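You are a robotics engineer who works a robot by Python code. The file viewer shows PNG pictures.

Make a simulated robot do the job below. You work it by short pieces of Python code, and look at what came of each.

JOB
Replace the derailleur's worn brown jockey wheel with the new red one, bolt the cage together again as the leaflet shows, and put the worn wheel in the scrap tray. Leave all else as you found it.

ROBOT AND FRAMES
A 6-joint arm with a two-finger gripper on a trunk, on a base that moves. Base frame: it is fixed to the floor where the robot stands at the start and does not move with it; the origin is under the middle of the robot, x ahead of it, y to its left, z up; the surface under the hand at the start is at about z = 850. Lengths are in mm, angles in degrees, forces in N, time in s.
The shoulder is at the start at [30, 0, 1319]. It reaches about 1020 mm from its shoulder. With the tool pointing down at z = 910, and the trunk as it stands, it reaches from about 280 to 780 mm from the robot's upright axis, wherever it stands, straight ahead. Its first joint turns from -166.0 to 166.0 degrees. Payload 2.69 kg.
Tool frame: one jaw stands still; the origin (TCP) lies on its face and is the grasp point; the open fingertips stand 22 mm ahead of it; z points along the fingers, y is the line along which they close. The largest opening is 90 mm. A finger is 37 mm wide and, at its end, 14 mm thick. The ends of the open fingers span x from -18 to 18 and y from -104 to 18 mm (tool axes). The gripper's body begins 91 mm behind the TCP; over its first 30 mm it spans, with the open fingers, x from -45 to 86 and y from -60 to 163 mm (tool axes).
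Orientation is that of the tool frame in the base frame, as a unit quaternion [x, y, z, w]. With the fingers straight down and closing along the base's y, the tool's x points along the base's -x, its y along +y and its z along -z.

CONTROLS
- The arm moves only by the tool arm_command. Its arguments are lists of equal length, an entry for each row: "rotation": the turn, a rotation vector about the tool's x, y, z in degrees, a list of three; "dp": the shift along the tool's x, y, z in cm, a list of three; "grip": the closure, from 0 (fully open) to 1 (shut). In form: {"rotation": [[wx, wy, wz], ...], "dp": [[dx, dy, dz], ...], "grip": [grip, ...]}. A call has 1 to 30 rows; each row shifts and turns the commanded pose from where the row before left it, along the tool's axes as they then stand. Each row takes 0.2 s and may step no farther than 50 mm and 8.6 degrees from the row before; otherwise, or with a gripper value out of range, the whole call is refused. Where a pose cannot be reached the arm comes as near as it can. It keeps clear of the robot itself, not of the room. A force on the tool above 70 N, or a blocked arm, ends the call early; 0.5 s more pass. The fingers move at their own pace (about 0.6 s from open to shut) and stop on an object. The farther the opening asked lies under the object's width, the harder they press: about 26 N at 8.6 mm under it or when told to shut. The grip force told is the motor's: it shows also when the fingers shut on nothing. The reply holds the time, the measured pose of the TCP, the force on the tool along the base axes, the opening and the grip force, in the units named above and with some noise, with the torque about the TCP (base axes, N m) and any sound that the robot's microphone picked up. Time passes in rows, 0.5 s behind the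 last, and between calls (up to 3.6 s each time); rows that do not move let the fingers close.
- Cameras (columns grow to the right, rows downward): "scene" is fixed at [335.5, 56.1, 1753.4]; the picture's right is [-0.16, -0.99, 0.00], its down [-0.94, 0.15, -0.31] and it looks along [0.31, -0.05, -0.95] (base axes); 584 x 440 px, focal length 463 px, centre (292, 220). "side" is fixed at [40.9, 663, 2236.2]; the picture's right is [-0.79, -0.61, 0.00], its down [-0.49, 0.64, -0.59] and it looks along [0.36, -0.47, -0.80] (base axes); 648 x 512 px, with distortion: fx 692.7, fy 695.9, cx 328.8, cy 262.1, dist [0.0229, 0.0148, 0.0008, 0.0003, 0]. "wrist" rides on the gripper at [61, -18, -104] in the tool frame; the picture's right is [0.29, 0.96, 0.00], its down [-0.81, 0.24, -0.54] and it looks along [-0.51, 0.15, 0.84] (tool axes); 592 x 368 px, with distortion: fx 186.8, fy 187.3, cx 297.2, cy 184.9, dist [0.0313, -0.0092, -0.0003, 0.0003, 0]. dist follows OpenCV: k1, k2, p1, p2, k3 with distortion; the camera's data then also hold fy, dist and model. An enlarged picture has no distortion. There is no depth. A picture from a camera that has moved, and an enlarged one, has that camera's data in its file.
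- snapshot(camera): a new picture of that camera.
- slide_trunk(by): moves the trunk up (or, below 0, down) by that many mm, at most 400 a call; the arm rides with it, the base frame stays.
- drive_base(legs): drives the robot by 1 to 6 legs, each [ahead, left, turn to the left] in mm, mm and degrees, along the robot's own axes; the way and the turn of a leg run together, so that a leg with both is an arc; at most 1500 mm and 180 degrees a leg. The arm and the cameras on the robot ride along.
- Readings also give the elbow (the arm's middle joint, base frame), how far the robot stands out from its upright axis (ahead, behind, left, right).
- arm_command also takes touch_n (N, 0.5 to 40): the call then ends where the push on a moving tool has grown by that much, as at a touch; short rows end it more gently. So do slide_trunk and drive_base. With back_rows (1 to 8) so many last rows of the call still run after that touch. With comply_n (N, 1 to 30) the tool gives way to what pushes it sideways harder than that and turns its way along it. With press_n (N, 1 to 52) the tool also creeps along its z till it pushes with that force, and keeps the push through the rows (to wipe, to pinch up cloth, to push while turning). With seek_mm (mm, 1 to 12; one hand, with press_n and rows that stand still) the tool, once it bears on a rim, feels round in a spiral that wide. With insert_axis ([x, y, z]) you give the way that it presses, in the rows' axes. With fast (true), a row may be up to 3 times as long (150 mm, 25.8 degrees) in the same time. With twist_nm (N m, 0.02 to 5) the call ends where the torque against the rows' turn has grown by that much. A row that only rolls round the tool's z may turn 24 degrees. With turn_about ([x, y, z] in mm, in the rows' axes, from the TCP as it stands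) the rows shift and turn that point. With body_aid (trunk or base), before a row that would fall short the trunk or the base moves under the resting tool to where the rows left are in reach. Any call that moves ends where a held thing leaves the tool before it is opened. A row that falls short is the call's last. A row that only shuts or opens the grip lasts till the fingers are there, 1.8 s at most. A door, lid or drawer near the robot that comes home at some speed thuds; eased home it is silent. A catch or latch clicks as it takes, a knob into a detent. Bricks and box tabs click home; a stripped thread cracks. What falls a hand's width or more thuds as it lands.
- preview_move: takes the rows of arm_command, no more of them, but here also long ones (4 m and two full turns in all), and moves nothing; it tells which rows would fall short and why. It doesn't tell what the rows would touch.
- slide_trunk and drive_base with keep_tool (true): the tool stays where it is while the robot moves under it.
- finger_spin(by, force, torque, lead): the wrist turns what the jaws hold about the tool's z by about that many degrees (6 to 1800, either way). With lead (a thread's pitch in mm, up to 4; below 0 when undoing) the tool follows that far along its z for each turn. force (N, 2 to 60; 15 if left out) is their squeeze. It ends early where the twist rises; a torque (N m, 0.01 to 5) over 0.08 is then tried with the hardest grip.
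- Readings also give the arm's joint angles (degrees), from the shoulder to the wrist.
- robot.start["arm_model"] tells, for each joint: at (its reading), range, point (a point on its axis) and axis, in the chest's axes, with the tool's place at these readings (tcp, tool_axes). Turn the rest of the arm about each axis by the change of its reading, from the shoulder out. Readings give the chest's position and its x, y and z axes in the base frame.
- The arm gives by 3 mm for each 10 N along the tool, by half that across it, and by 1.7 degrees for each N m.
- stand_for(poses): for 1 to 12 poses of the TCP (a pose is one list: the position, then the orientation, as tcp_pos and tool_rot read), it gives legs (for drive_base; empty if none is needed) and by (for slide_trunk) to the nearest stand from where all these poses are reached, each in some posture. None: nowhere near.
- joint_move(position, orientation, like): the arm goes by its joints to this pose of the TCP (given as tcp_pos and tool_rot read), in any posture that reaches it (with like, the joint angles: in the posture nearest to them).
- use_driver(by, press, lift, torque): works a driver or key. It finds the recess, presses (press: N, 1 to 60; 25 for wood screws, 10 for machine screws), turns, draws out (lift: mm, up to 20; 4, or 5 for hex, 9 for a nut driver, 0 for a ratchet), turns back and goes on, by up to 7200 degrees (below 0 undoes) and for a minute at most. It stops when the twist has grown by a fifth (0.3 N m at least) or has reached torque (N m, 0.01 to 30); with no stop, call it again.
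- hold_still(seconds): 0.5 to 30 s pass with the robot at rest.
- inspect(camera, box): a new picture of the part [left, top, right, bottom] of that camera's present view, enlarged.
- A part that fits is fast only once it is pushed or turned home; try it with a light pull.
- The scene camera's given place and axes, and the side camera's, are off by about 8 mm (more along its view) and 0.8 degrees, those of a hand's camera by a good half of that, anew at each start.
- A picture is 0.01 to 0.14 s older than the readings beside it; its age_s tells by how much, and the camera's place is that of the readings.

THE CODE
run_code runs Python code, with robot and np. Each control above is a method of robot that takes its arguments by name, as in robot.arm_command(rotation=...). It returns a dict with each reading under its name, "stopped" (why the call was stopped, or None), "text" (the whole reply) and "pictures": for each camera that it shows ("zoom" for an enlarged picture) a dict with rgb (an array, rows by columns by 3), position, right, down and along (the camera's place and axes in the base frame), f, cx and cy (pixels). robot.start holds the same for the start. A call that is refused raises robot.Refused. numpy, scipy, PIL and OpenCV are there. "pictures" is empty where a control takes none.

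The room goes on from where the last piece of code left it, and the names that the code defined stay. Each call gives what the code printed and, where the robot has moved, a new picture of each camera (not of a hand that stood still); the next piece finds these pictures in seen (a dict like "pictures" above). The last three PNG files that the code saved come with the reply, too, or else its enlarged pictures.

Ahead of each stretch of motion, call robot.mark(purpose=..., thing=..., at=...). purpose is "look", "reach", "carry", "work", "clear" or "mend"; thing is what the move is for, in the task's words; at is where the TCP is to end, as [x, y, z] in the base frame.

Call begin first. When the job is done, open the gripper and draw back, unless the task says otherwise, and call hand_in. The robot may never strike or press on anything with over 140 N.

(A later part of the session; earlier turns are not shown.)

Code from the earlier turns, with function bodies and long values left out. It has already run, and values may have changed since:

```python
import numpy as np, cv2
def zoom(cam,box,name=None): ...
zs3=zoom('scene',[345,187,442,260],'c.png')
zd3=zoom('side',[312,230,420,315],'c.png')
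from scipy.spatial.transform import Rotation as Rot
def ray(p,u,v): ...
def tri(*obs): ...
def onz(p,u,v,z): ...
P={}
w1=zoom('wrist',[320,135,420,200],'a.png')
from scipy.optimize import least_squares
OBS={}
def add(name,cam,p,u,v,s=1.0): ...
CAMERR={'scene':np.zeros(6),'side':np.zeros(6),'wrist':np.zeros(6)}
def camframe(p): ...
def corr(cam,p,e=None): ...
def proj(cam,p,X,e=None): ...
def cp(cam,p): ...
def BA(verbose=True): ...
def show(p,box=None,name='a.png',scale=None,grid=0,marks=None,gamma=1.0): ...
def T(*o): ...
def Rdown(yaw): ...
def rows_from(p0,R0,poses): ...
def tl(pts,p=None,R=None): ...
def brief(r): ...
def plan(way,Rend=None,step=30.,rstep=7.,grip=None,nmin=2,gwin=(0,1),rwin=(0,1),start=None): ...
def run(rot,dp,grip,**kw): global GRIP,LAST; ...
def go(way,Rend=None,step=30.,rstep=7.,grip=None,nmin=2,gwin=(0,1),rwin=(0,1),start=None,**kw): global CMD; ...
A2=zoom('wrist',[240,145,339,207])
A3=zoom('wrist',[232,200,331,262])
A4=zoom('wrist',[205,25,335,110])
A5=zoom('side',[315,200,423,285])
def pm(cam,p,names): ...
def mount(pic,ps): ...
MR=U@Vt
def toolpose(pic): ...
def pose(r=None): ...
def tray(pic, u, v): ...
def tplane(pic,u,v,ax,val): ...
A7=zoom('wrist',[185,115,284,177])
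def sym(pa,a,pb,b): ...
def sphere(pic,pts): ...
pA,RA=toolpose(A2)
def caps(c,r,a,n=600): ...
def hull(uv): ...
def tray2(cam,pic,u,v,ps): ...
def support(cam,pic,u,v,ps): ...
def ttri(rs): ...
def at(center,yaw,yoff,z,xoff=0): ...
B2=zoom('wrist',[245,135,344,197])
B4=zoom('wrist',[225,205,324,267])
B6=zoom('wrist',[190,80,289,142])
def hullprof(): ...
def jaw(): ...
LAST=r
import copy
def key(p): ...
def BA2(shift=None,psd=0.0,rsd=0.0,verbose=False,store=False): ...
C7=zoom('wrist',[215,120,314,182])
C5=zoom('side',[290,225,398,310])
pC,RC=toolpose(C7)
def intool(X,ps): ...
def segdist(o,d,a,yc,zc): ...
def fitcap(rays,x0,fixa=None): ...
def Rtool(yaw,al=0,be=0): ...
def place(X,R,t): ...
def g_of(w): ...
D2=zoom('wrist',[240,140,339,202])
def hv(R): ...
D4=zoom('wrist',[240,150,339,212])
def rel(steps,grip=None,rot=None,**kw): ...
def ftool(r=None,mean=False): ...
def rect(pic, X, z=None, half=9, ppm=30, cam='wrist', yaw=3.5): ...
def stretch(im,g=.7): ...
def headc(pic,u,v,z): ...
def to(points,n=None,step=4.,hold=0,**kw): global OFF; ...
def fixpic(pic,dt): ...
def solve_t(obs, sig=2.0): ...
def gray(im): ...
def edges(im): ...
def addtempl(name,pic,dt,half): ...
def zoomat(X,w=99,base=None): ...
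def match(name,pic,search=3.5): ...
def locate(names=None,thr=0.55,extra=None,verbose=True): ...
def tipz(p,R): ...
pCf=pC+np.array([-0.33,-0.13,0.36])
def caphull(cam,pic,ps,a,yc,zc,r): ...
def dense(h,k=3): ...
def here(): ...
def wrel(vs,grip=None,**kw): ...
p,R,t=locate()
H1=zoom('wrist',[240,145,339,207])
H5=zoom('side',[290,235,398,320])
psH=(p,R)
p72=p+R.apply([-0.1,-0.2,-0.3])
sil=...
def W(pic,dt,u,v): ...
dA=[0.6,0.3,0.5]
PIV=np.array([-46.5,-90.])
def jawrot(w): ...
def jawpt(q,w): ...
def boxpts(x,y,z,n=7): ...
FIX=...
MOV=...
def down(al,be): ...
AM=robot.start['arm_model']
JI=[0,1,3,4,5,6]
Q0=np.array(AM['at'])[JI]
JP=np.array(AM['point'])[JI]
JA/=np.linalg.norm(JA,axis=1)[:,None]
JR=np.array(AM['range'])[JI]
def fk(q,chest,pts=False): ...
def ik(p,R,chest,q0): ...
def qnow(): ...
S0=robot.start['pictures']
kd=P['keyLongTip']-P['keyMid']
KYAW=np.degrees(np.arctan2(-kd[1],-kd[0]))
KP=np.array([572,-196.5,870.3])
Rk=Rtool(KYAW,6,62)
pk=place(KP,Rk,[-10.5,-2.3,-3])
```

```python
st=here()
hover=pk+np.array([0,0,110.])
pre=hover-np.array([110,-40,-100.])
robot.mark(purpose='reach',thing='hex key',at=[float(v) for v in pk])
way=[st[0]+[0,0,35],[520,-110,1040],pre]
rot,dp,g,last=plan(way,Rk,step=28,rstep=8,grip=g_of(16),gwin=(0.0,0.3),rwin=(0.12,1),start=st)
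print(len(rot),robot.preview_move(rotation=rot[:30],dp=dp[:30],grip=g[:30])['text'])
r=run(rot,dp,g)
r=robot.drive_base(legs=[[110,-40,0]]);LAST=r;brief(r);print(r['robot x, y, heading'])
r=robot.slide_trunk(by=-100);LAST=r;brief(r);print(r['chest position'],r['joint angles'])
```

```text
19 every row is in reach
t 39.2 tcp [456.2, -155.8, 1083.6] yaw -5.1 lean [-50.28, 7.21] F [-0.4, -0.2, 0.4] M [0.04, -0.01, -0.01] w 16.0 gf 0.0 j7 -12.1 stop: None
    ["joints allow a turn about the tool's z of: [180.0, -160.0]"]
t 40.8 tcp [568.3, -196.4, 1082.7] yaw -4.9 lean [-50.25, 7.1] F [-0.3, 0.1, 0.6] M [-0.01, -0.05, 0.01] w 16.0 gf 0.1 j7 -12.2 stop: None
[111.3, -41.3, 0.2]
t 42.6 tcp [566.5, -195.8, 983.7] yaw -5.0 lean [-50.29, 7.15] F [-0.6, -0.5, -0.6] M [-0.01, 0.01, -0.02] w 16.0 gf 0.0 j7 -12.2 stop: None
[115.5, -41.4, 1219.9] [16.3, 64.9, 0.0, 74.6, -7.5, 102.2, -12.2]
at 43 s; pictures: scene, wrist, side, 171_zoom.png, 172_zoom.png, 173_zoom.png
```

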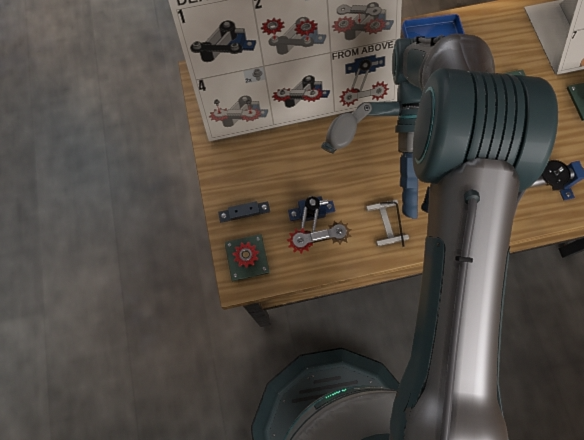

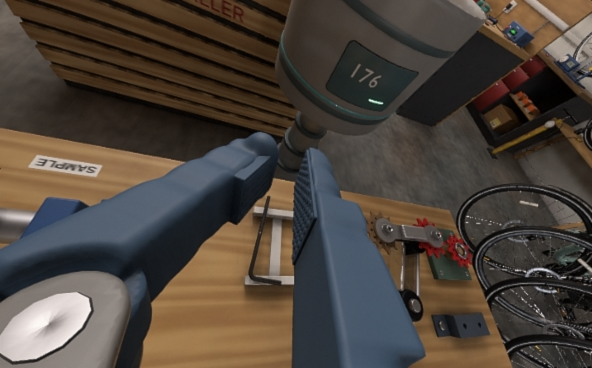

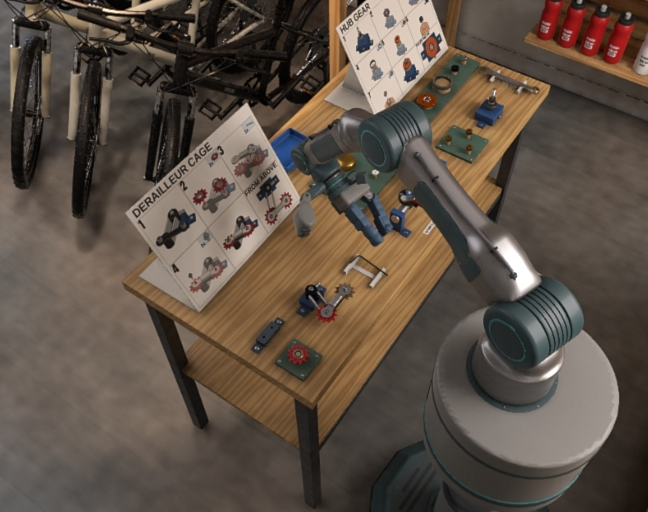

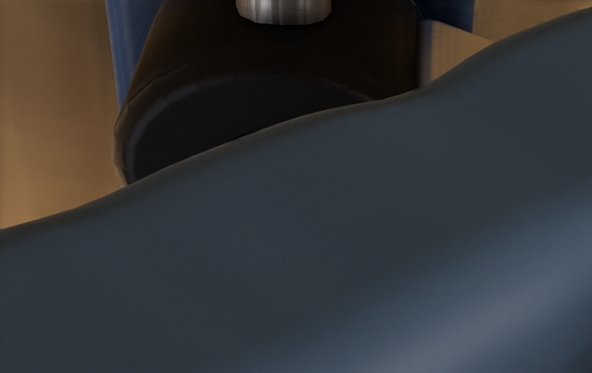

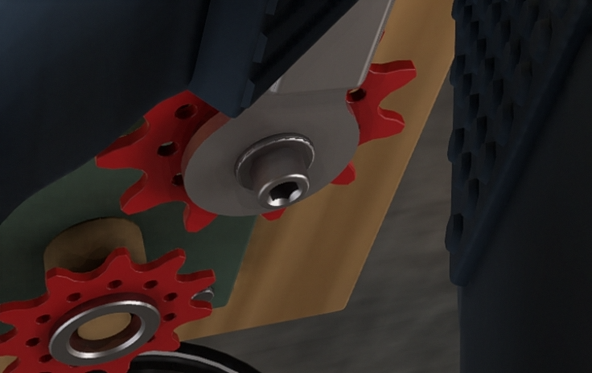

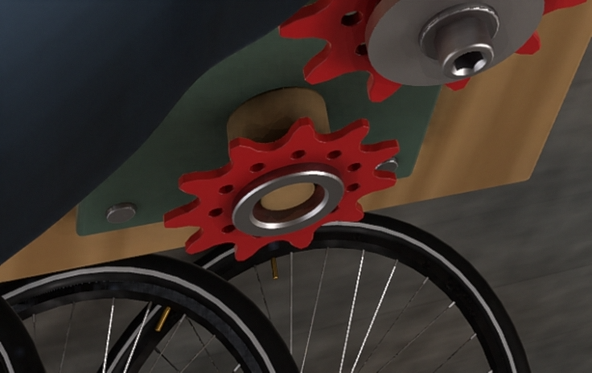

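```python
J1=zoom('wrist',[195,185,345,295]);J2=zoom('wrist',[370,205,490,280]);J3=zoom('wrist',[395,285,494,347])
nm=[k for k in P]
show(J1,[150,0,450,368],'a.png',scale=3,grid=20,gamma=.8,marks=pm('wrist',J1,nm))
show(J2,None,'b.png',scale=2,grid=20,gamma=.7,marks=pm('wrist',J2,nm))
show(J3,None,'c.png',scale=2,grid=20,gamma=.7,marks=pm('wrist',J3,nm))
```

```text
at 43 s; pictures: a.png, b.png, c.png
```

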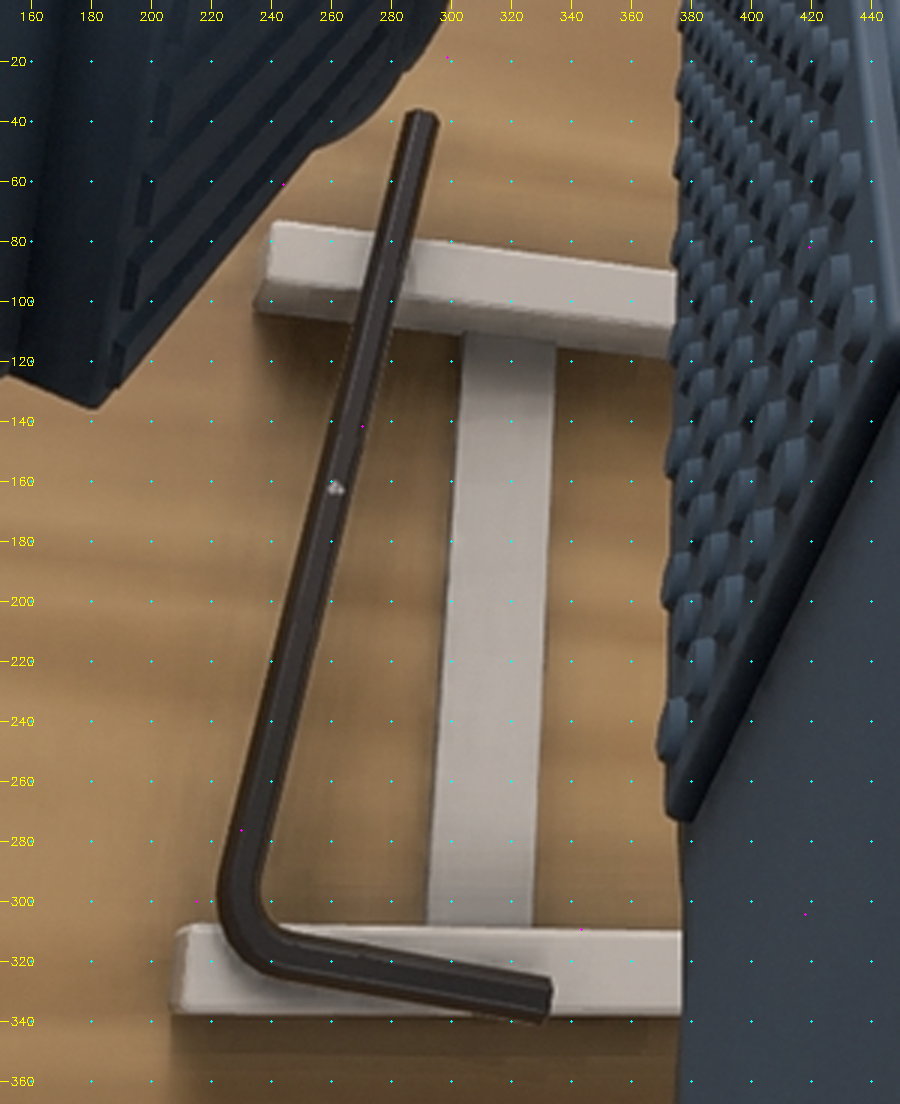

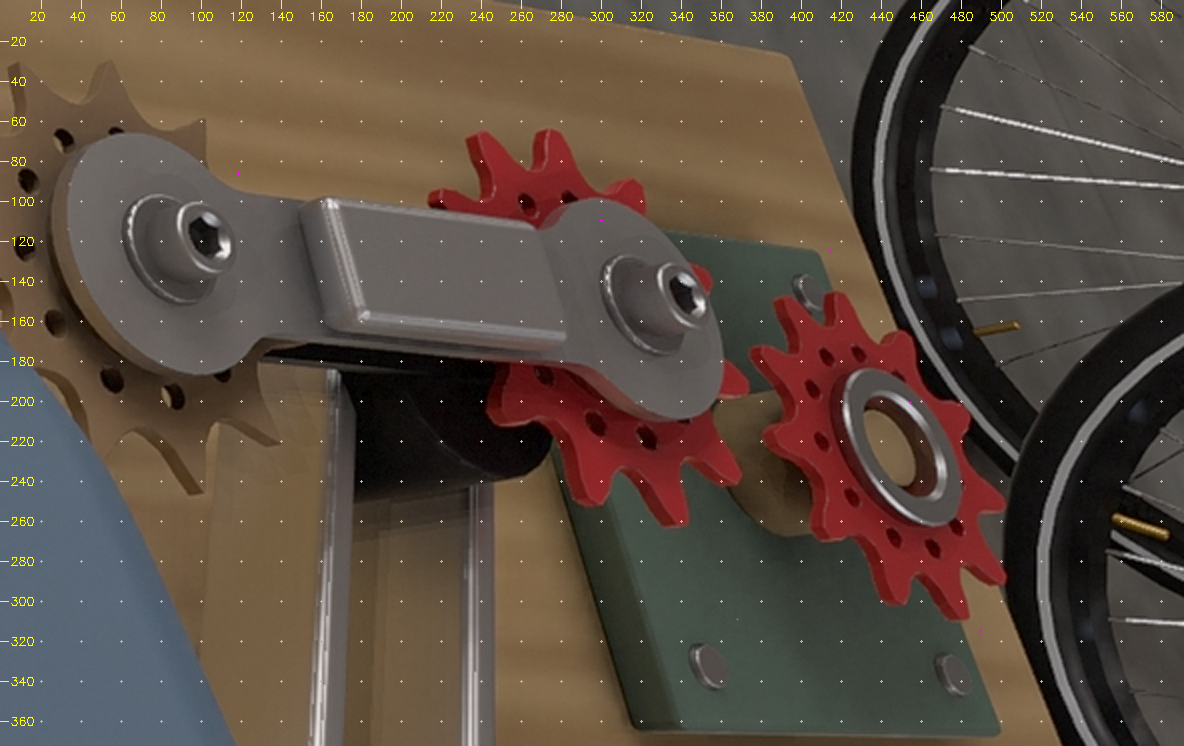

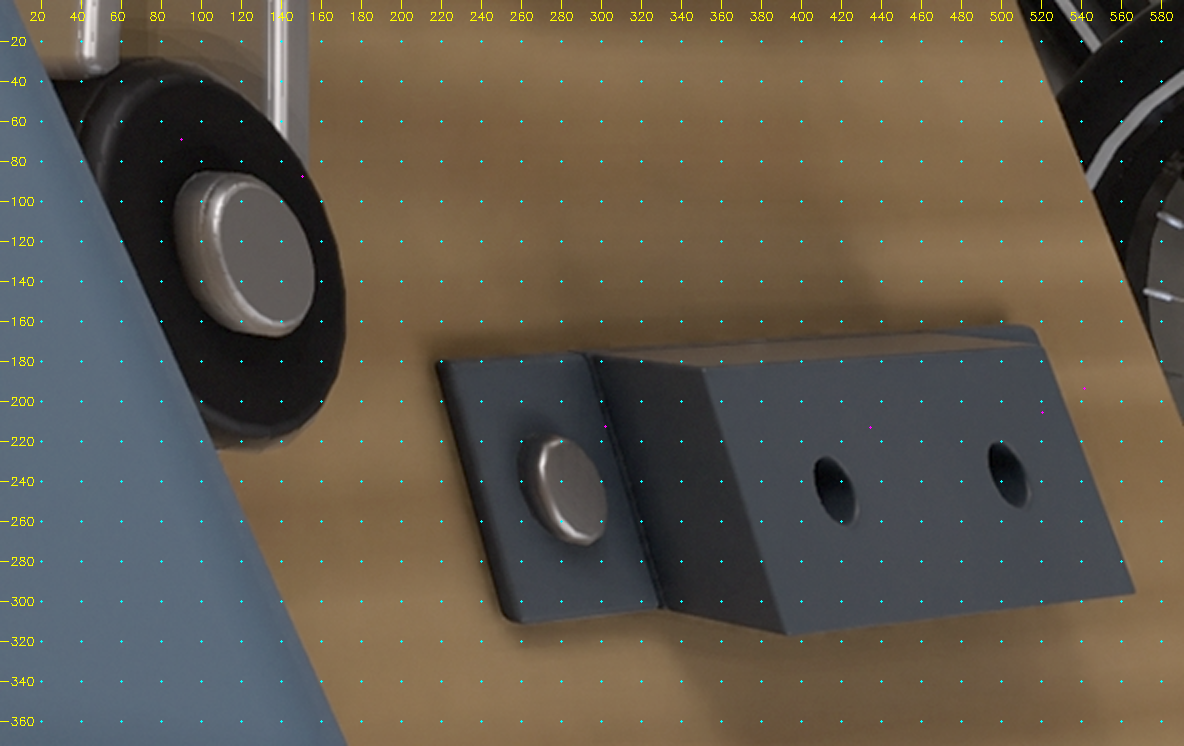

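```python
for k,(u,v) in dict(keyMid=(261.5,162),keyLongTip=(290,38),keyShortTip=(332.5,333)).items(): add(k,'wrist',J1,u,v,1.5)
for k,(u,v) in dict(boltR=(103,118),boltL=(342.5,147.5),g2=(354.3,332),g1=(477.3,336.5)).items(): add(k,'wrist',J2,u,v,1)
for k,(u,v) in dict(pivot=(131.5,128),hldR=(285,244),holeB=(417.3,244.5),holeA=(504,236.5)).items(): add(k,'wrist',J3,u,v,1)
OLD=dict(err=CAMERR['wrist'].copy(),P=copy.deepcopy(P))
POSEFIX={}
def BA3(zprior=None,store=False,verbose=False):
    names=[k for k in OBS if len(OBS[k])>=2]
    keys=sorted({key(p) for k in names for c,p,*_ in OBS[k] if c=='wrist'})
    X0=[P[k] if k in P else tri(*[(cp(c,p),u,v) for c,p,u,v,s in OBS[k]])[0] for k in names]
    cams=['scene','side','wrist'];SG=np.array([5,5,8,.5,.5,.5]*2+[2.7,2.7,4.5,.3,.3,.3])
    rowsI=[];O=[];RR=[];UV=[];S=[];C=[];KI=[];MV=[]
    for i,k in enumerate(names):
        for c,p,u,v,s in OBS[k]:
            o,R=camframe(p);_,d=ray(p,u,v);dc=np.linalg.solve(np.column_stack([p['right'],p['down'],p['along']]),d)
            rowsI.append(i);O.append(o);RR.append(R);UV.append(dc[:2]/dc[2]);S.append(s/p['f']);C.append(cams.index(c));KI.append(keys.index(key(p)) if c=='wrist' else -1)
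            MV.append(c=='wrist' and key(p) not in PRE)
    rowsI,O,RR,UV,S,C,KI,MV=map(np.array,(rowsI,O,RR,UV,S,C,KI,MV));nk=len(keys);b=21+6*nk
    def res(x):
        E=x[:18].reshape(3,6);od=x[18:21];N=np.vstack([x[21:b].reshape(nk,6),np.zeros(6)]);X=x[b:].reshape(-1,3)
        Re=Rot.from_rotvec(np.radians(E[C,3:]+N[KI,3:]*0.05)).as_matrix()
        Xw=X[rowsI].copy();c0=np.array([111,-41,0.])
        Xw[MV]=Rot.from_euler('z',-od[2],degrees=True).apply(Xw[MV]-c0-[od[0],od[1],0])+c0
        c=np.einsum('nji,nj->ni',RR,Xw-O-N[KI,:3]*1.2)-E[C,:3]
        c=np.einsum('nji,nj->ni',Re,c)
        r=(c[:,:2]/c[:,2:]-UV)/S[:,None]
        zp=[((MR@E[2,:3])[2]-zprior)/0.7] if zprior is not None else [0]
        return np.r_[x[:18]/SG,od/[2,2,.15],x[21:b],zp,r.ravel()]
    x0=np.concatenate([CAMERR[c] for c in cams]+[np.zeros(3+6*nk)]+X0)
    s=least_squares(res,x0,loss='soft_l1',f_scale=2.5);sd=np.sqrt(np.diag(np.linalg.inv(s.jac.T@s.jac)))
    print('cost',round(s.cost,1),'odo',np.round(s.x[18:21],2).tolist())
    for i,c in enumerate(cams): print(' ',c,np.round(s.x[6*i:6*i+6],2).tolist(),np.round(sd[6*i:6*i+6],2).tolist())
    print('  wrist offset in tool',MR@s.x[12:15])
    for j,k in enumerate(keys): print('  pose',[float(v) for v in k],np.round(s.x[21+6*j:24+6*j]*1.2,2).tolist(),np.round(s.x[24+6*j:27+6*j]*.05,2).tolist())
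    X=s.x[b:].reshape(-1,3)
    for i,k in enumerate(names):
        if verbose or k in('boltR','boltL','peg','holeA','holeB','keyMid'): print('  ',k,X[i],np.round(np.linalg.norm(s.fun[b+1:].reshape(-1,2)[rowsI==i],axis=1),1))
    if store:
        for i,c in enumerate(cams): CAMERR[c]=s.x[6*i:6*i+6]
        for i,k in enumerate(names): P[k]=X[i]
        for j,k in enumerate(keys): POSEFIX[k]=s.x[21+6*j:24+6*j]*1.2
    return s.x[18:21]
PRE={key(p) for p in (w1,A2,B2,D2,D4)}
BA3();od=BA3(zprior=6.0,store=True,verbose=True)
DT=MR@(CAMERR['wrist'][:3]-OLD['err'][:3]);print('shift of tool-frame geometry',DT,np.round(CAMERR['wrist'][3:]-OLD['err'][3:],2).tolist())
```

```text
cost 16.5 odo [-0.84, 0.19, 0.01]
  scene [0.85, 2.31, 8.37, -0.37, -0.11, 0.6] [2.48, 2.56, 3.32, 0.16, 0.15, 0.11]
  side [3.35, 1.12, -4.25, -0.02, -0.27, 0.07] [3.84, 3.93, 6.14, 0.14, 0.14, 0.12]
  wrist [-1.39, -1.44, 5.96, -0.05, 0.1, 0.02] [1.07, 1.03, 1.78, 0.09, 0.08, 0.11]
  wrist offset in tool [-2.3 -0.8  5.8]
  pose [425.5, -397.3, 1247.8] [0.53, -0.4, -0.35] [-0.01, -0.02, -0.0]
  pose [538.9, -178.8, 1125.5] [0.34, 0.43, 0.38] [0.0, -0.01, 0.01]
  pose [575.4, -125.6, 1072.2] [-0.73, -0.11, 0.14] [-0.0, 0.04, -0.01]
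  pose [605.7, -115.2, 1058.8] [-0.52, 0.01, 0.18] [-0.0, 0.0, 0.0]
  pose [606.2, -114.9, 1041.4] [0.99, 0.07, -1.07] [0.0, -0.02, 0.01]
  pose [627.9, -230.2, 1082.9] [-0.3, 0.07, 0.87] [0.01, 0.01, -0.01]
   boltL [555.5   7.5 925. ] [0.3 0.3 0.7 0.6 0.5 0.7]
   boltR [559.8 -66.8 924.9] [0.6 0.7 0.7 0.1 0.5 0.  0.4 0.6]
   holeA [649.5 121.  866.7] [0.1 0.2 0.2 0.3 0.2]
   holeB [651.2  90.9 866.7] [0.3 0.3 0.  0.1 0. ]
   peg [554.7 113.2 879.4] [0.4 0.2 0.2 0.1]
   keyMid [ 569.9 -196.8  867.2] [0.4 0.4 0.3 0.3 0.4]
cost 16.5 odo [-0.76, 0.18, 0.01]
  scene [0.86, 2.35, 8.53, -0.37, -0.11, 0.6] [2.47, 2.53, 2.94, 0.16, 0.15, 0.11]
  side [3.35, 1.14, -4.13, -0.02, -0.27, 0.07] [3.84, 3.93, 6.02, 0.14, 0.14, 0.12]
  wrist [-1.39, -1.51, 6.12, -0.05, 0.1, 0.02] [1.07, 0.76, 0.76, 0.09, 0.08, 0.11]
  wrist offset in tool [-2.3 -0.7  6. ]
  pose [425.5, -397.3, 1247.8] [0.5, -0.39, -0.35] [-0.01, -0.02, -0.0]
  pose [538.9, -178.8, 1125.5] [0.33, 0.42, 0.4] [0.0, -0.01, 0.01]
  pose [575.4, -125.6, 1072.2] [-0.74, -0.12, 0.15] [-0.0, 0.04, -0.01]
  pose [605.7, -115.2, 1058.8] [-0.51, 0.02, 0.18] [-0.0, 0.0, 0.0]
  pose [606.2, -114.9, 1041.4] [1.01, 0.07, -1.06] [0.0, -0.02, 0.01]
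  pose [627.9, -230.2, 1082.9] [-0.27, 0.06, 0.82] [0.01, 0.01, -0.01]
   boltL [555.5   7.5 924.9] [0.3 0.3 0.7 0.6 0.5 0.7]
   boltR [559.8 -66.8 924.8] [0.6 0.7 0.7 0.1 0.5 0.  0.4 0.6]
   pivot [629.9 -29.5 903.9] [0.2 0.4 0.2 1.  0.3 0.3]
   blueL [627.4   7.3 858.4] [0.4 0.5]
   blueR [631.8 -66.8 858.2] [0.4 0.4 0.6 0.6 0.5]
   holeA [649.5 121.  866.5] [0.1 0.2 0.2 0.3 0.2]
   holeB [651.1  90.9 866.5] [0.3 0.3 0.  0.1 0. ]
   hldL [647.9 147.9 856.1] [0.2 0.2]
   hldR [652.6  63.8 855.9] [0.3 0.1 0.3 0.  0. ]
   peg [554.7 113.2 879.3] [0.4 0.2 0.2 0.1]
   g1 [584.1 143.4 860.6] [0.3 0.4 0.2 0.4 0.1]
   g2 [587.2  86.5 860.4] [0.2 0.2 0.5 0.7 0.7]
   g3 [525.2  82.9 860.1] [0.3 0.2 0.5 0.3]
   g4 [521.9 139.7 860.1] [0.3 0.4 0.8 0.4 0.9]
   keyShortTip [ 617.7 -167.2  865.9] [0.6 0.1 0.4 0.3 0.3]
   keyMid [ 569.9 -196.8  867.1] [0.4 0.4 0.3 0.3 0.4]
   keyLongTip [ 522.9 -192.7  865. ] [0.5 1.  0.5 0.2 0.1]
   sampleScrewNear [ 565.  -338.5  856.6] [0.2 0.1 0.1]
   bellG1 [ 703.  -330.9  861.8] [0. 0.]
   bellG2 [ 712.5 -551.3  863.9] [1.4 0.3 2. ]
   bellG3 [ 855.7 -323.1  859.8] [0. 0.]
   whitegear [ 736.6 -441.7  880.9] [0.5 0.3 0.3 0.3]
   sampleR [ 575.8 -549.7  859.9] [0.4 0.3]
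   trayFR [1035.4 -442.9  872.2] [0.2 0.2]
   trayNR [ 940.1 -438.5  875.1] [0.3 0.5]
   trayNL [ 940.9 -313.   877.9] [0.1 0.2]
shift of tool-frame geometry [ 0.2 -0.3  5.5] [0.06, 0.04, -0.04]
at 43 s; pictures: none, as the robot has not moved
```

```python
SH=np.array([0,-0.3,5.5]);FIX=FIX+SH;MOV=MOV+SH;PIV=PIV+SH[1:]
def jawrot(w):
    c=np.array([-8.0,1.7])-PIV;L=np.linalg.norm(c)
    return np.arcsin((-w-0.8-PIV[0])/L)-np.arcsin(c[0]/L)
TABLE=852.2
def lowest(R,w):
    n=R.inv().apply([0,0,-1.]);return (FIX@n).max(),(jawpt(MOV,w)@n).max()
for al,be in ((6,62),(3,64),(2,66)):
    R=Rtool(KYAW,al,be);n=down(al,be);print(al,be,np.round(lowest(R,4),1),np.round(lowest(R,10),1),'nub corner',round(n@[-13.6,-2.6,4.6],1))
for n_,pic,h in (('holeA',J3,6),('holeB',J3,6),('hldR',J3,7),('pivot',J3,7),('boltL',J2,5),('boltR',J2,5),('g2',J2,5),('g1',J2,5),('keyMid',J1,5)):
    addtempl(n_,pic,POSEFIX[key(pic)]+[-0.76,0.18,0],h)
for n_,pic,h in (('holeA',A3,6),('holeB',A3,6),('hldR',A3,7),('g2',A3,5),('boltR',A2,5),('boltR',B2,5),('g2',B4,5),('g3',B4,5),('g1',B4,5),('boltL',B4,5),('peg',B4,11),('blueR',B6,11)):
    addtempl(n_,pic,POSEFIX[key(pic)],h)
Rk=Rtool(KYAW,3,64)
kdir=(P['keyLongTip']-P['keyMid'])*[1,1,0];kdir/=np.linalg.norm(kdir)
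KP=P['keyMid']-2*kdir;KP[2]=TABLE+12.2
n=down(3,64);sup=max(lowest(Rk,4))
kt=np.array([0,-2.6,0.6]);kt[0]=(sup-12.2-n[1]*kt[1]-n[2]*kt[2])/n[0];print('key point in tool',kt)
pk=place(KP,Rk,kt+[0,-2.5,0])
st=locate()[:2]
robot.mark(purpose='reach',thing='hex key',at=[float(v) for v in pk])
r=go([pk+[0,0,14]],Rk,step=18,grip=g_of(10.5),gwin=(0,.6),start=st)
p,R,t=locate()
K1=zoom('wrist',[215,150,355,290]);K5=zoom('side',[320,215,428,300]);K6=zoom('scene',[350,180,447,253])
kl=[P['keyLongTip']-kdir*s for s in np.arange(0,95,3)]
show(K1,None,'a.png',scale=2,grid=20,gamma=.7,marks=[(proj('wrist',fixpic(K1,t),kl),(255,0,255))])
show(K5,None,'b.png',scale=2,grid=20,gamma=.7)
show(K6,None,'c.png',scale=2,grid=20,gamma=.7)
print('key pt in tool',intool(KP,(p,R)),p-pk)
```

```text
6 62 [23.4 23. ] [23.4 24.6] nub corner 14.4
3 64 [23.  22.5] [23.  23.6] nub corner 14.4
2 66 [22.7 22.3] [22.7 23.4] nub corner 14.4
key point in tool [-11.6  -2.6   0.6]
fix [-1.1  0.2  0.8] [('pivot', 0.96), ('boltL', 0.95), ('peg', 0.82), ('holeA', 0.96), ('holeB', 0.96), ('hldR', 0.95), ('boltR', 0.96), ('g2', 0.92), ('g1', 0.88), ('keyMid', 0.9)] [0.5 0.3 2.7 0.2 0.3 0.3 0.3 0.2 0.1 0.4]
t 44.3 tcp [567.1, -192.0, 888.1] yaw -5.0 lean [-51.16, 5.86] F [0.2, 0.7, 0.3] M [-0.01, 0.06, 0.03] w 9.9 gf 0.0 j7 -8.8 stop: None
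    ["joints allow a turn about the tool's z of: [180.0, -160.0]"]
fix [-1.4  0.6 -0.9] [('pivot', 0.64), ('g1', 0.7), ('keyMid', 0.75)] [2.  3.6 2. ]
key pt in tool [-24.4  -5.9   5.1] [-1.6  0.2 13.4]
at 44 s; pictures: scene, wrist, side, a.png, b.png, c.png
```

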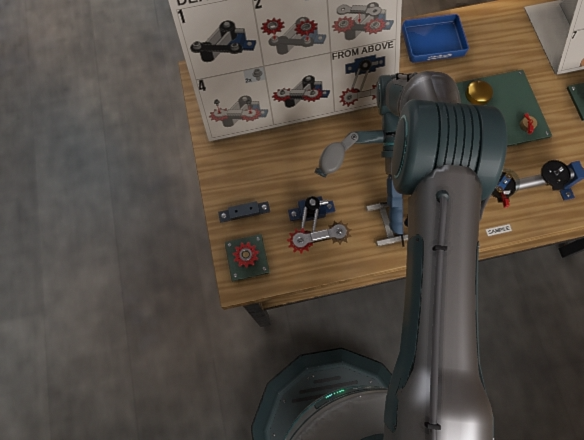

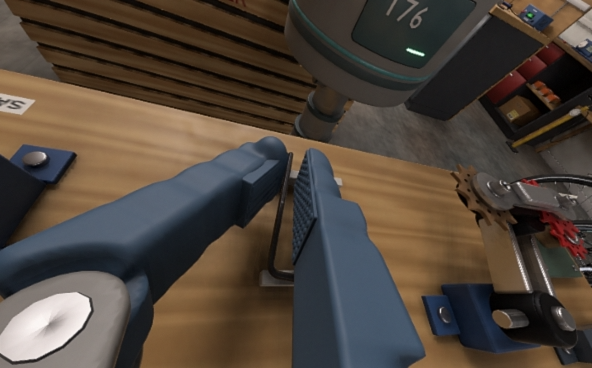

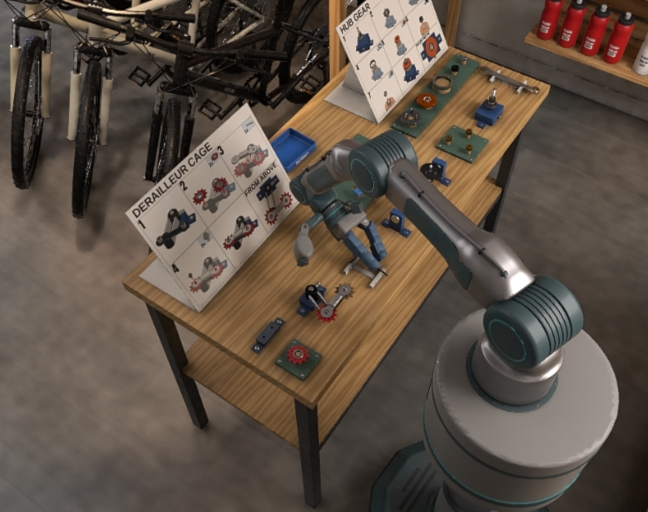

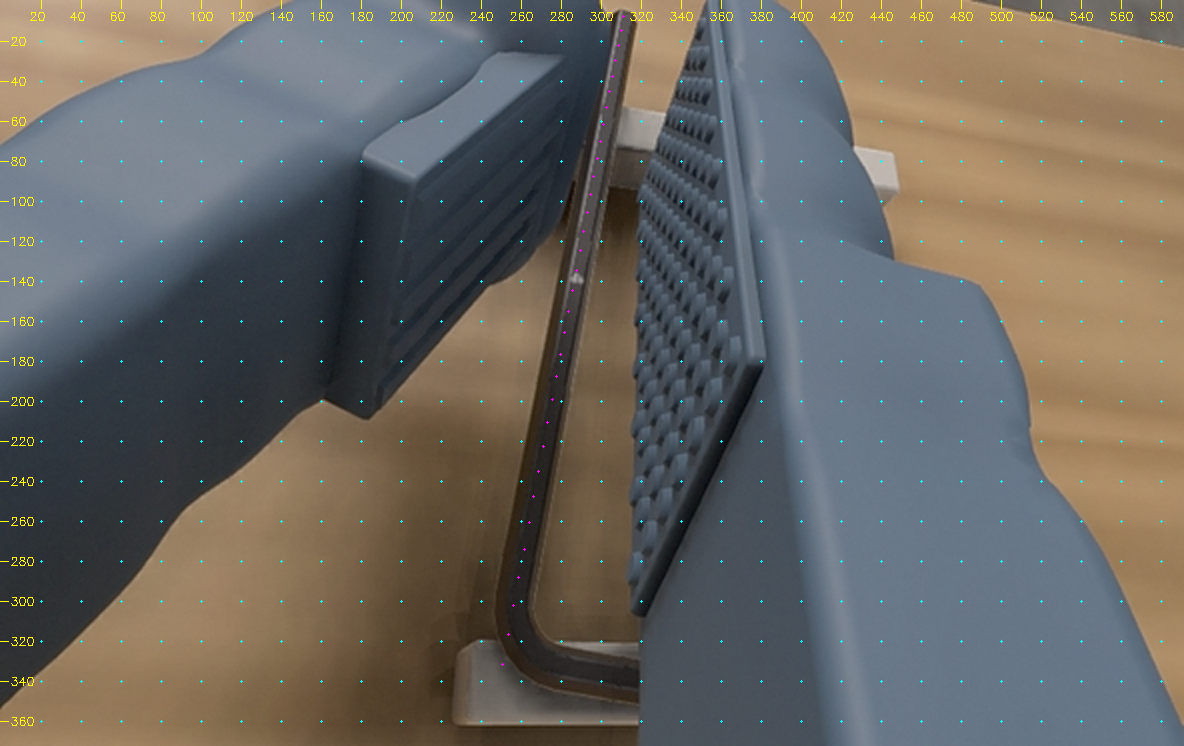

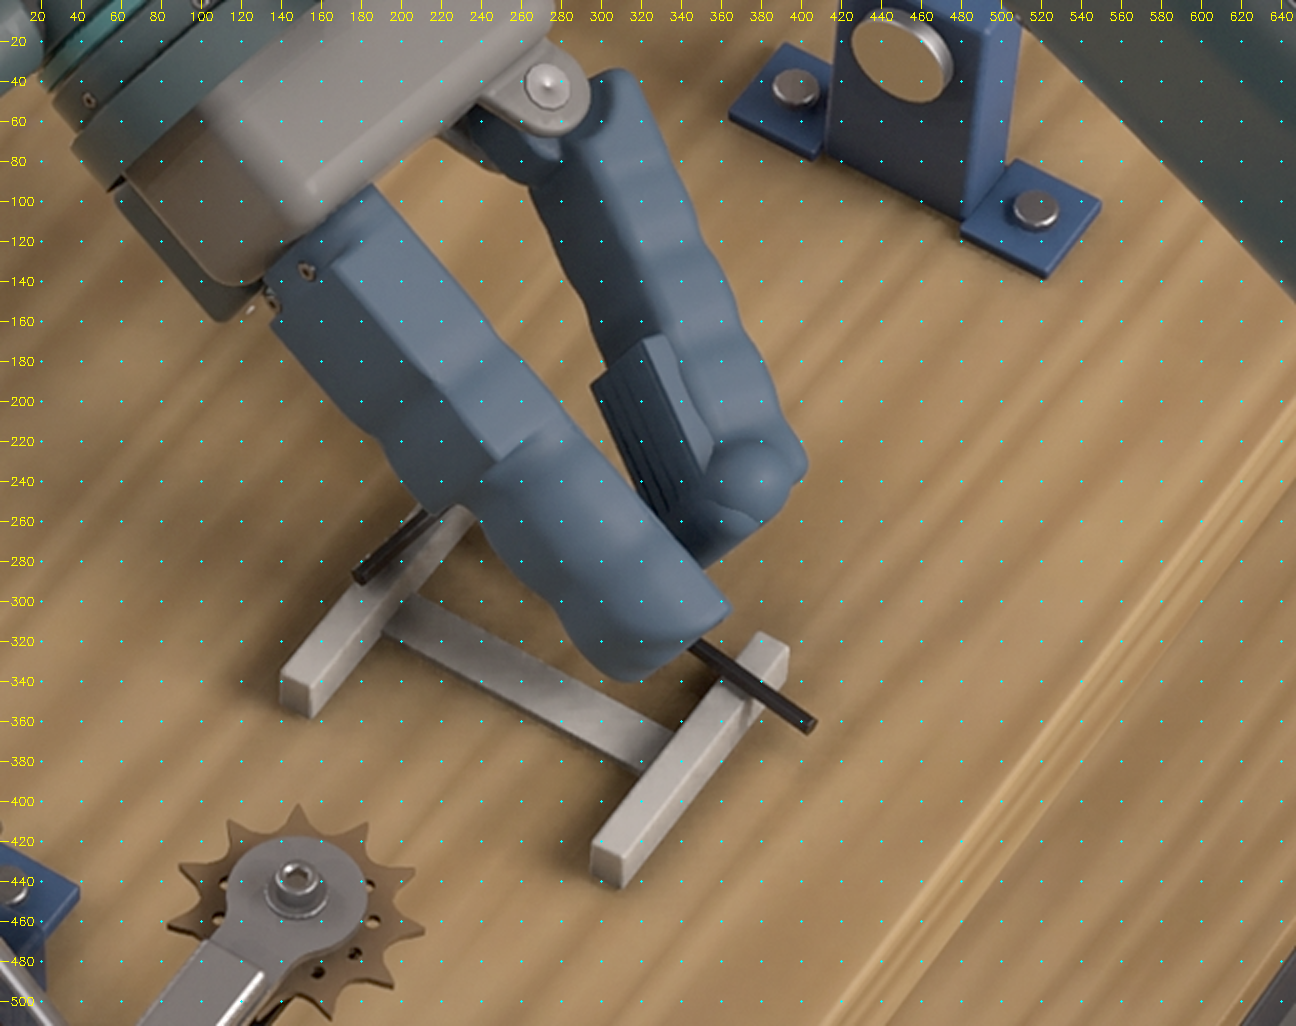

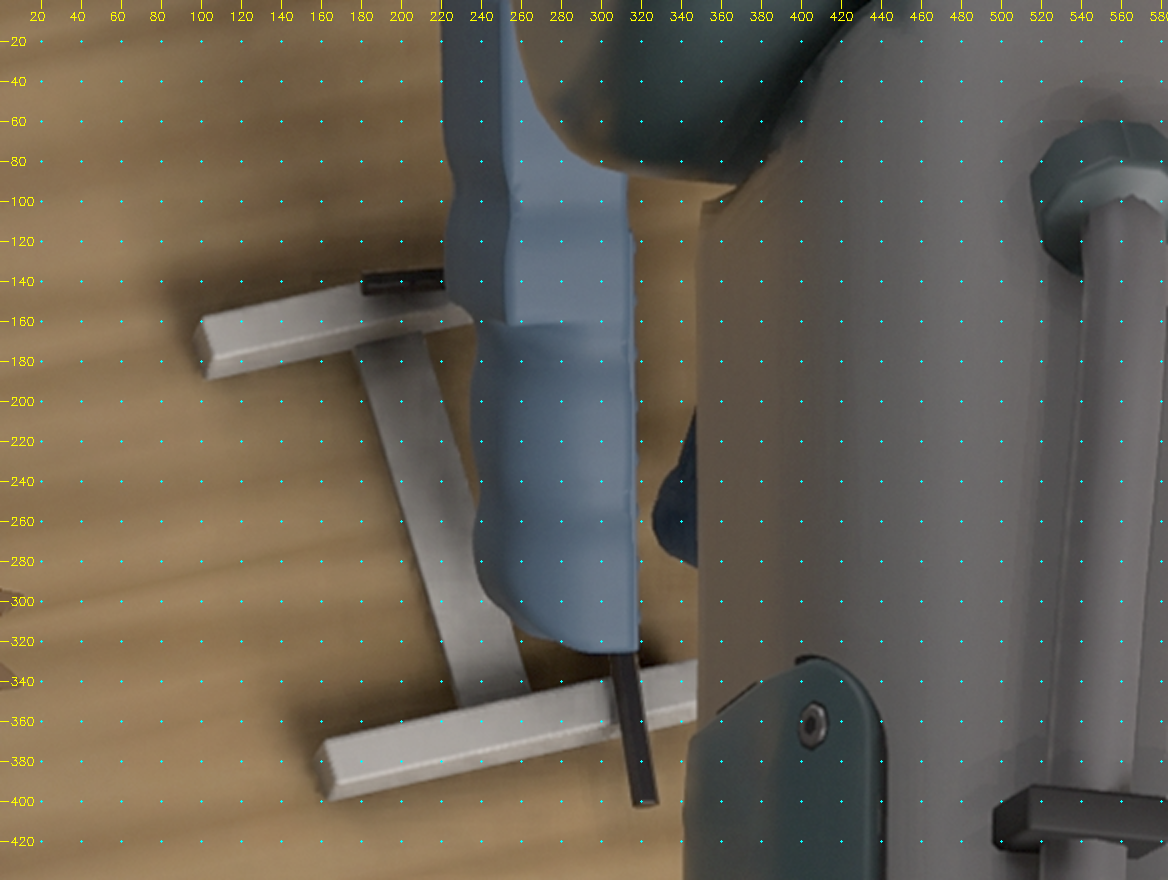

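```python
pk=place(KP,Rk,kt+[0,-2.0,0])
r=go([[pk[0],pk[1],p[2]-6],pk+[0,0,-4]],None,step=1.8,start=(p,R),touch_n=4)
K1=zoom('wrist',[215,140,355,280]);K5=zoom('side',[320,215,428,300])
print(toolpose(K1)[0]+t-pk,ftool())
show(K1,None,'a.png',scale=2,grid=20,gamma=.7,marks=[(proj('wrist',fixpic(K1,t),kl),(255,0,255))])
show(K5,[100,150,460,460],'b.png',scale=3,grid=20,gamma=.7)
```

```text
t 47.5 tcp [568.5, -193.3, 873.6] yaw -4.9 lean [-51.17, 5.8] F [-0.4, -1.4, 1.7] M [-0.02, 0.07, 0.0] w 9.9 gf 0.1 j7 -8.8 stop: stopped in row 13: the force on the tool changed by as much as was asked; the commanded pose now lies on the row's line, as far along as the tool got
    ["joints allow a turn about the tool's z of: [180.0, -160.0]", "stopped in row 13: the force on the tool changed by as much as was asked; the commanded pose now lies on the row's line, as far along as the tool got"]
[ 0.9  1.2 -1.9] [ 1.7 -1.3 -0.5]
at 48 s; pictures: scene, wrist, side, a.png, b.png
```

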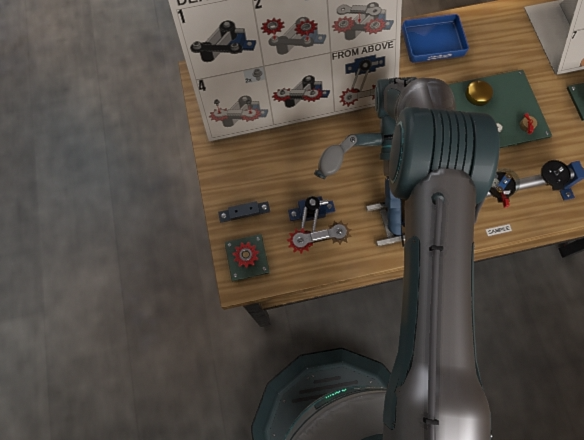

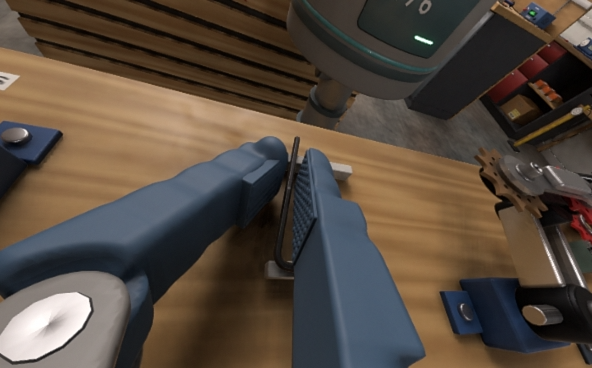

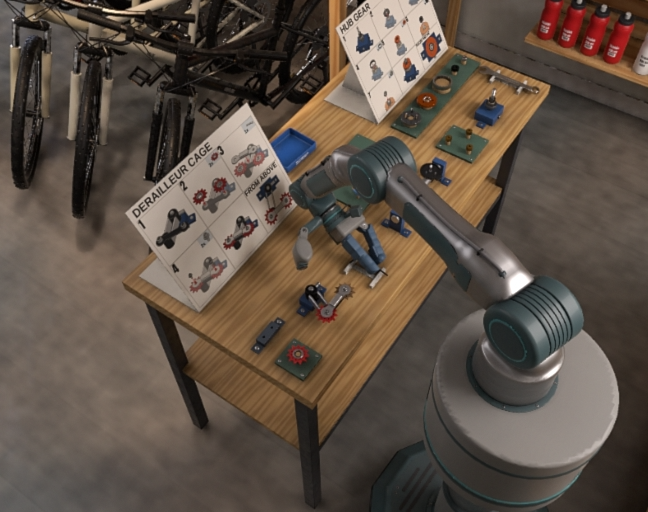

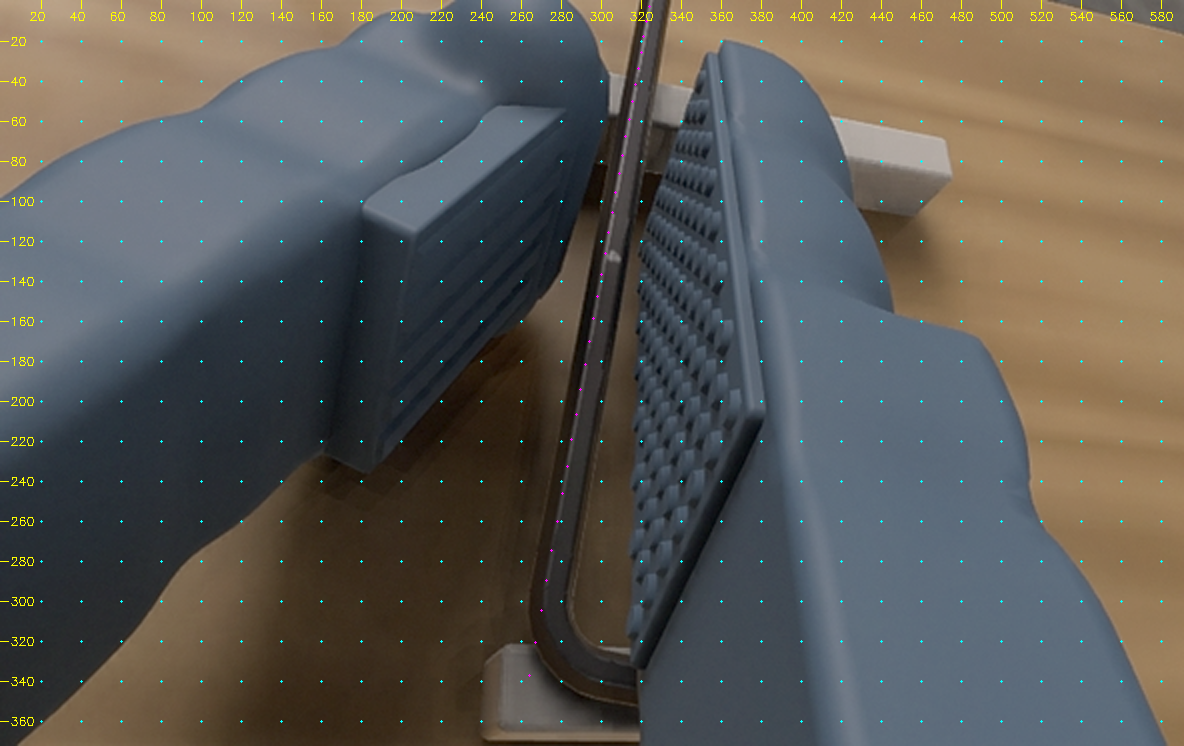

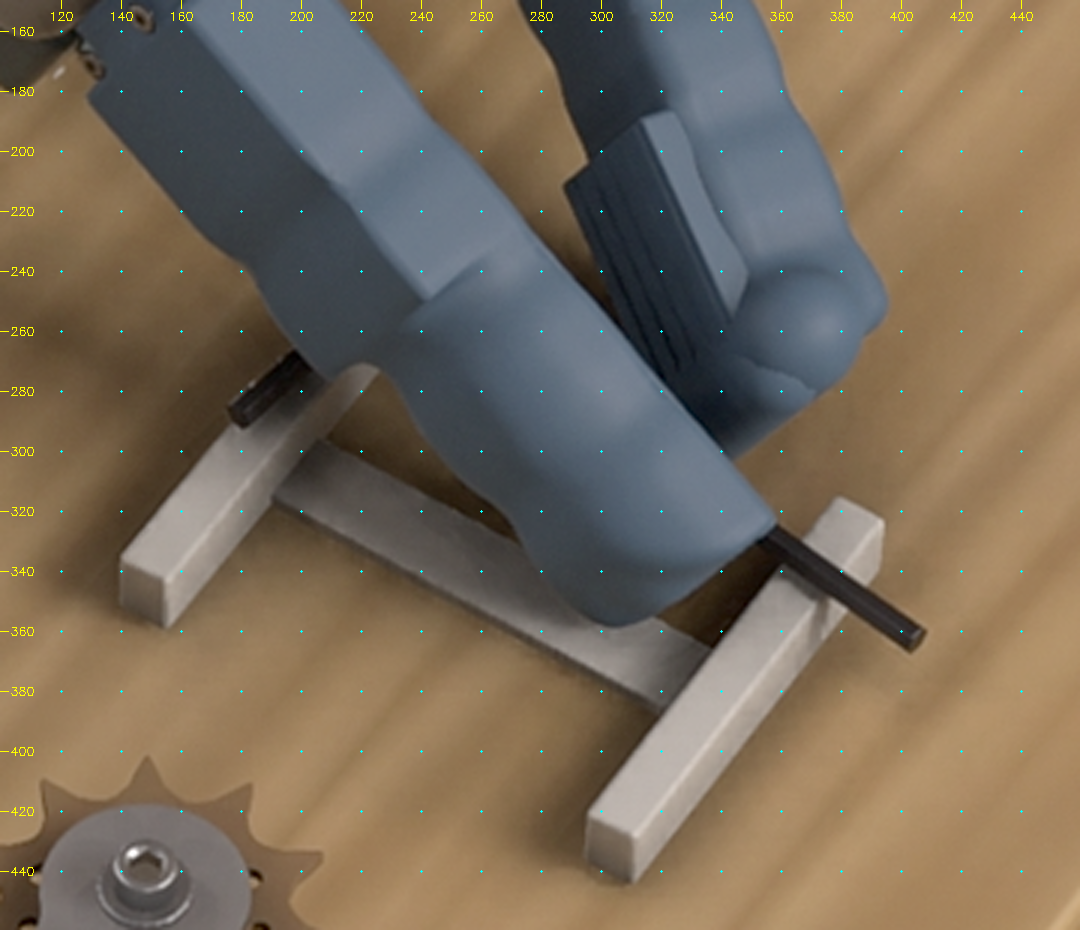

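```python
r=rel([[0,-0.3,0],[0,-0.3,0],[0,0,0],[0,0,0],[0,0,0],[0,0,0],[0,0,0]],grip=[g_of(6),g_of(3),1,1,1,1,1])
K2=zoom('wrist',[215,140,355,280]);K6=zoom('side',[320,215,428,300])
show(K2,None,'a.png',scale=2,grid=20,gamma=.7)
show(K6,[100,150,460,460],'b.png',scale=3,grid=20,gamma=.7)
if r['gripper_width']>1.5:
    robot.mark(purpose='carry',thing='hex key',at=[651,91,915])
    r=wrel([[0,0,2],[0,0,4],[0,0,6],[0,0,8],[0,0,6]])
    K3=zoom('wrist',[225,115,365,295]);show(K3,[130,0,470,368],'c.png',scale=3,grid=20,gamma=.7)
```

```text
t 49.6 tcp [570.7, -194.0, 872.9] yaw -5.1 lean [-51.34, 5.79] F [1.4, 1.2, 1.1] M [0.04, -0.01, -0.03] w 4.7 gf 23.9 j7 -8.6 stop: None
    ['mean force: [0.66, 0.43, 1.73]', "joints allow a turn about the tool's z of: [180.0, -160.0]"]
t 51.0 tcp [569.5, -193.1, 899.1] yaw -5.2 lean [-51.26, 5.84] F [0.1, -0.2, 0.0] M [0.0, 0.02, -0.01] w 4.7 gf 23.8 j7 -8.6 stop: None
    ["joints allow a turn about the tool's z of: [180.0, -160.0]"]
at 51 s; pictures: scene, wrist, side, a.png, b.png, c.png
```

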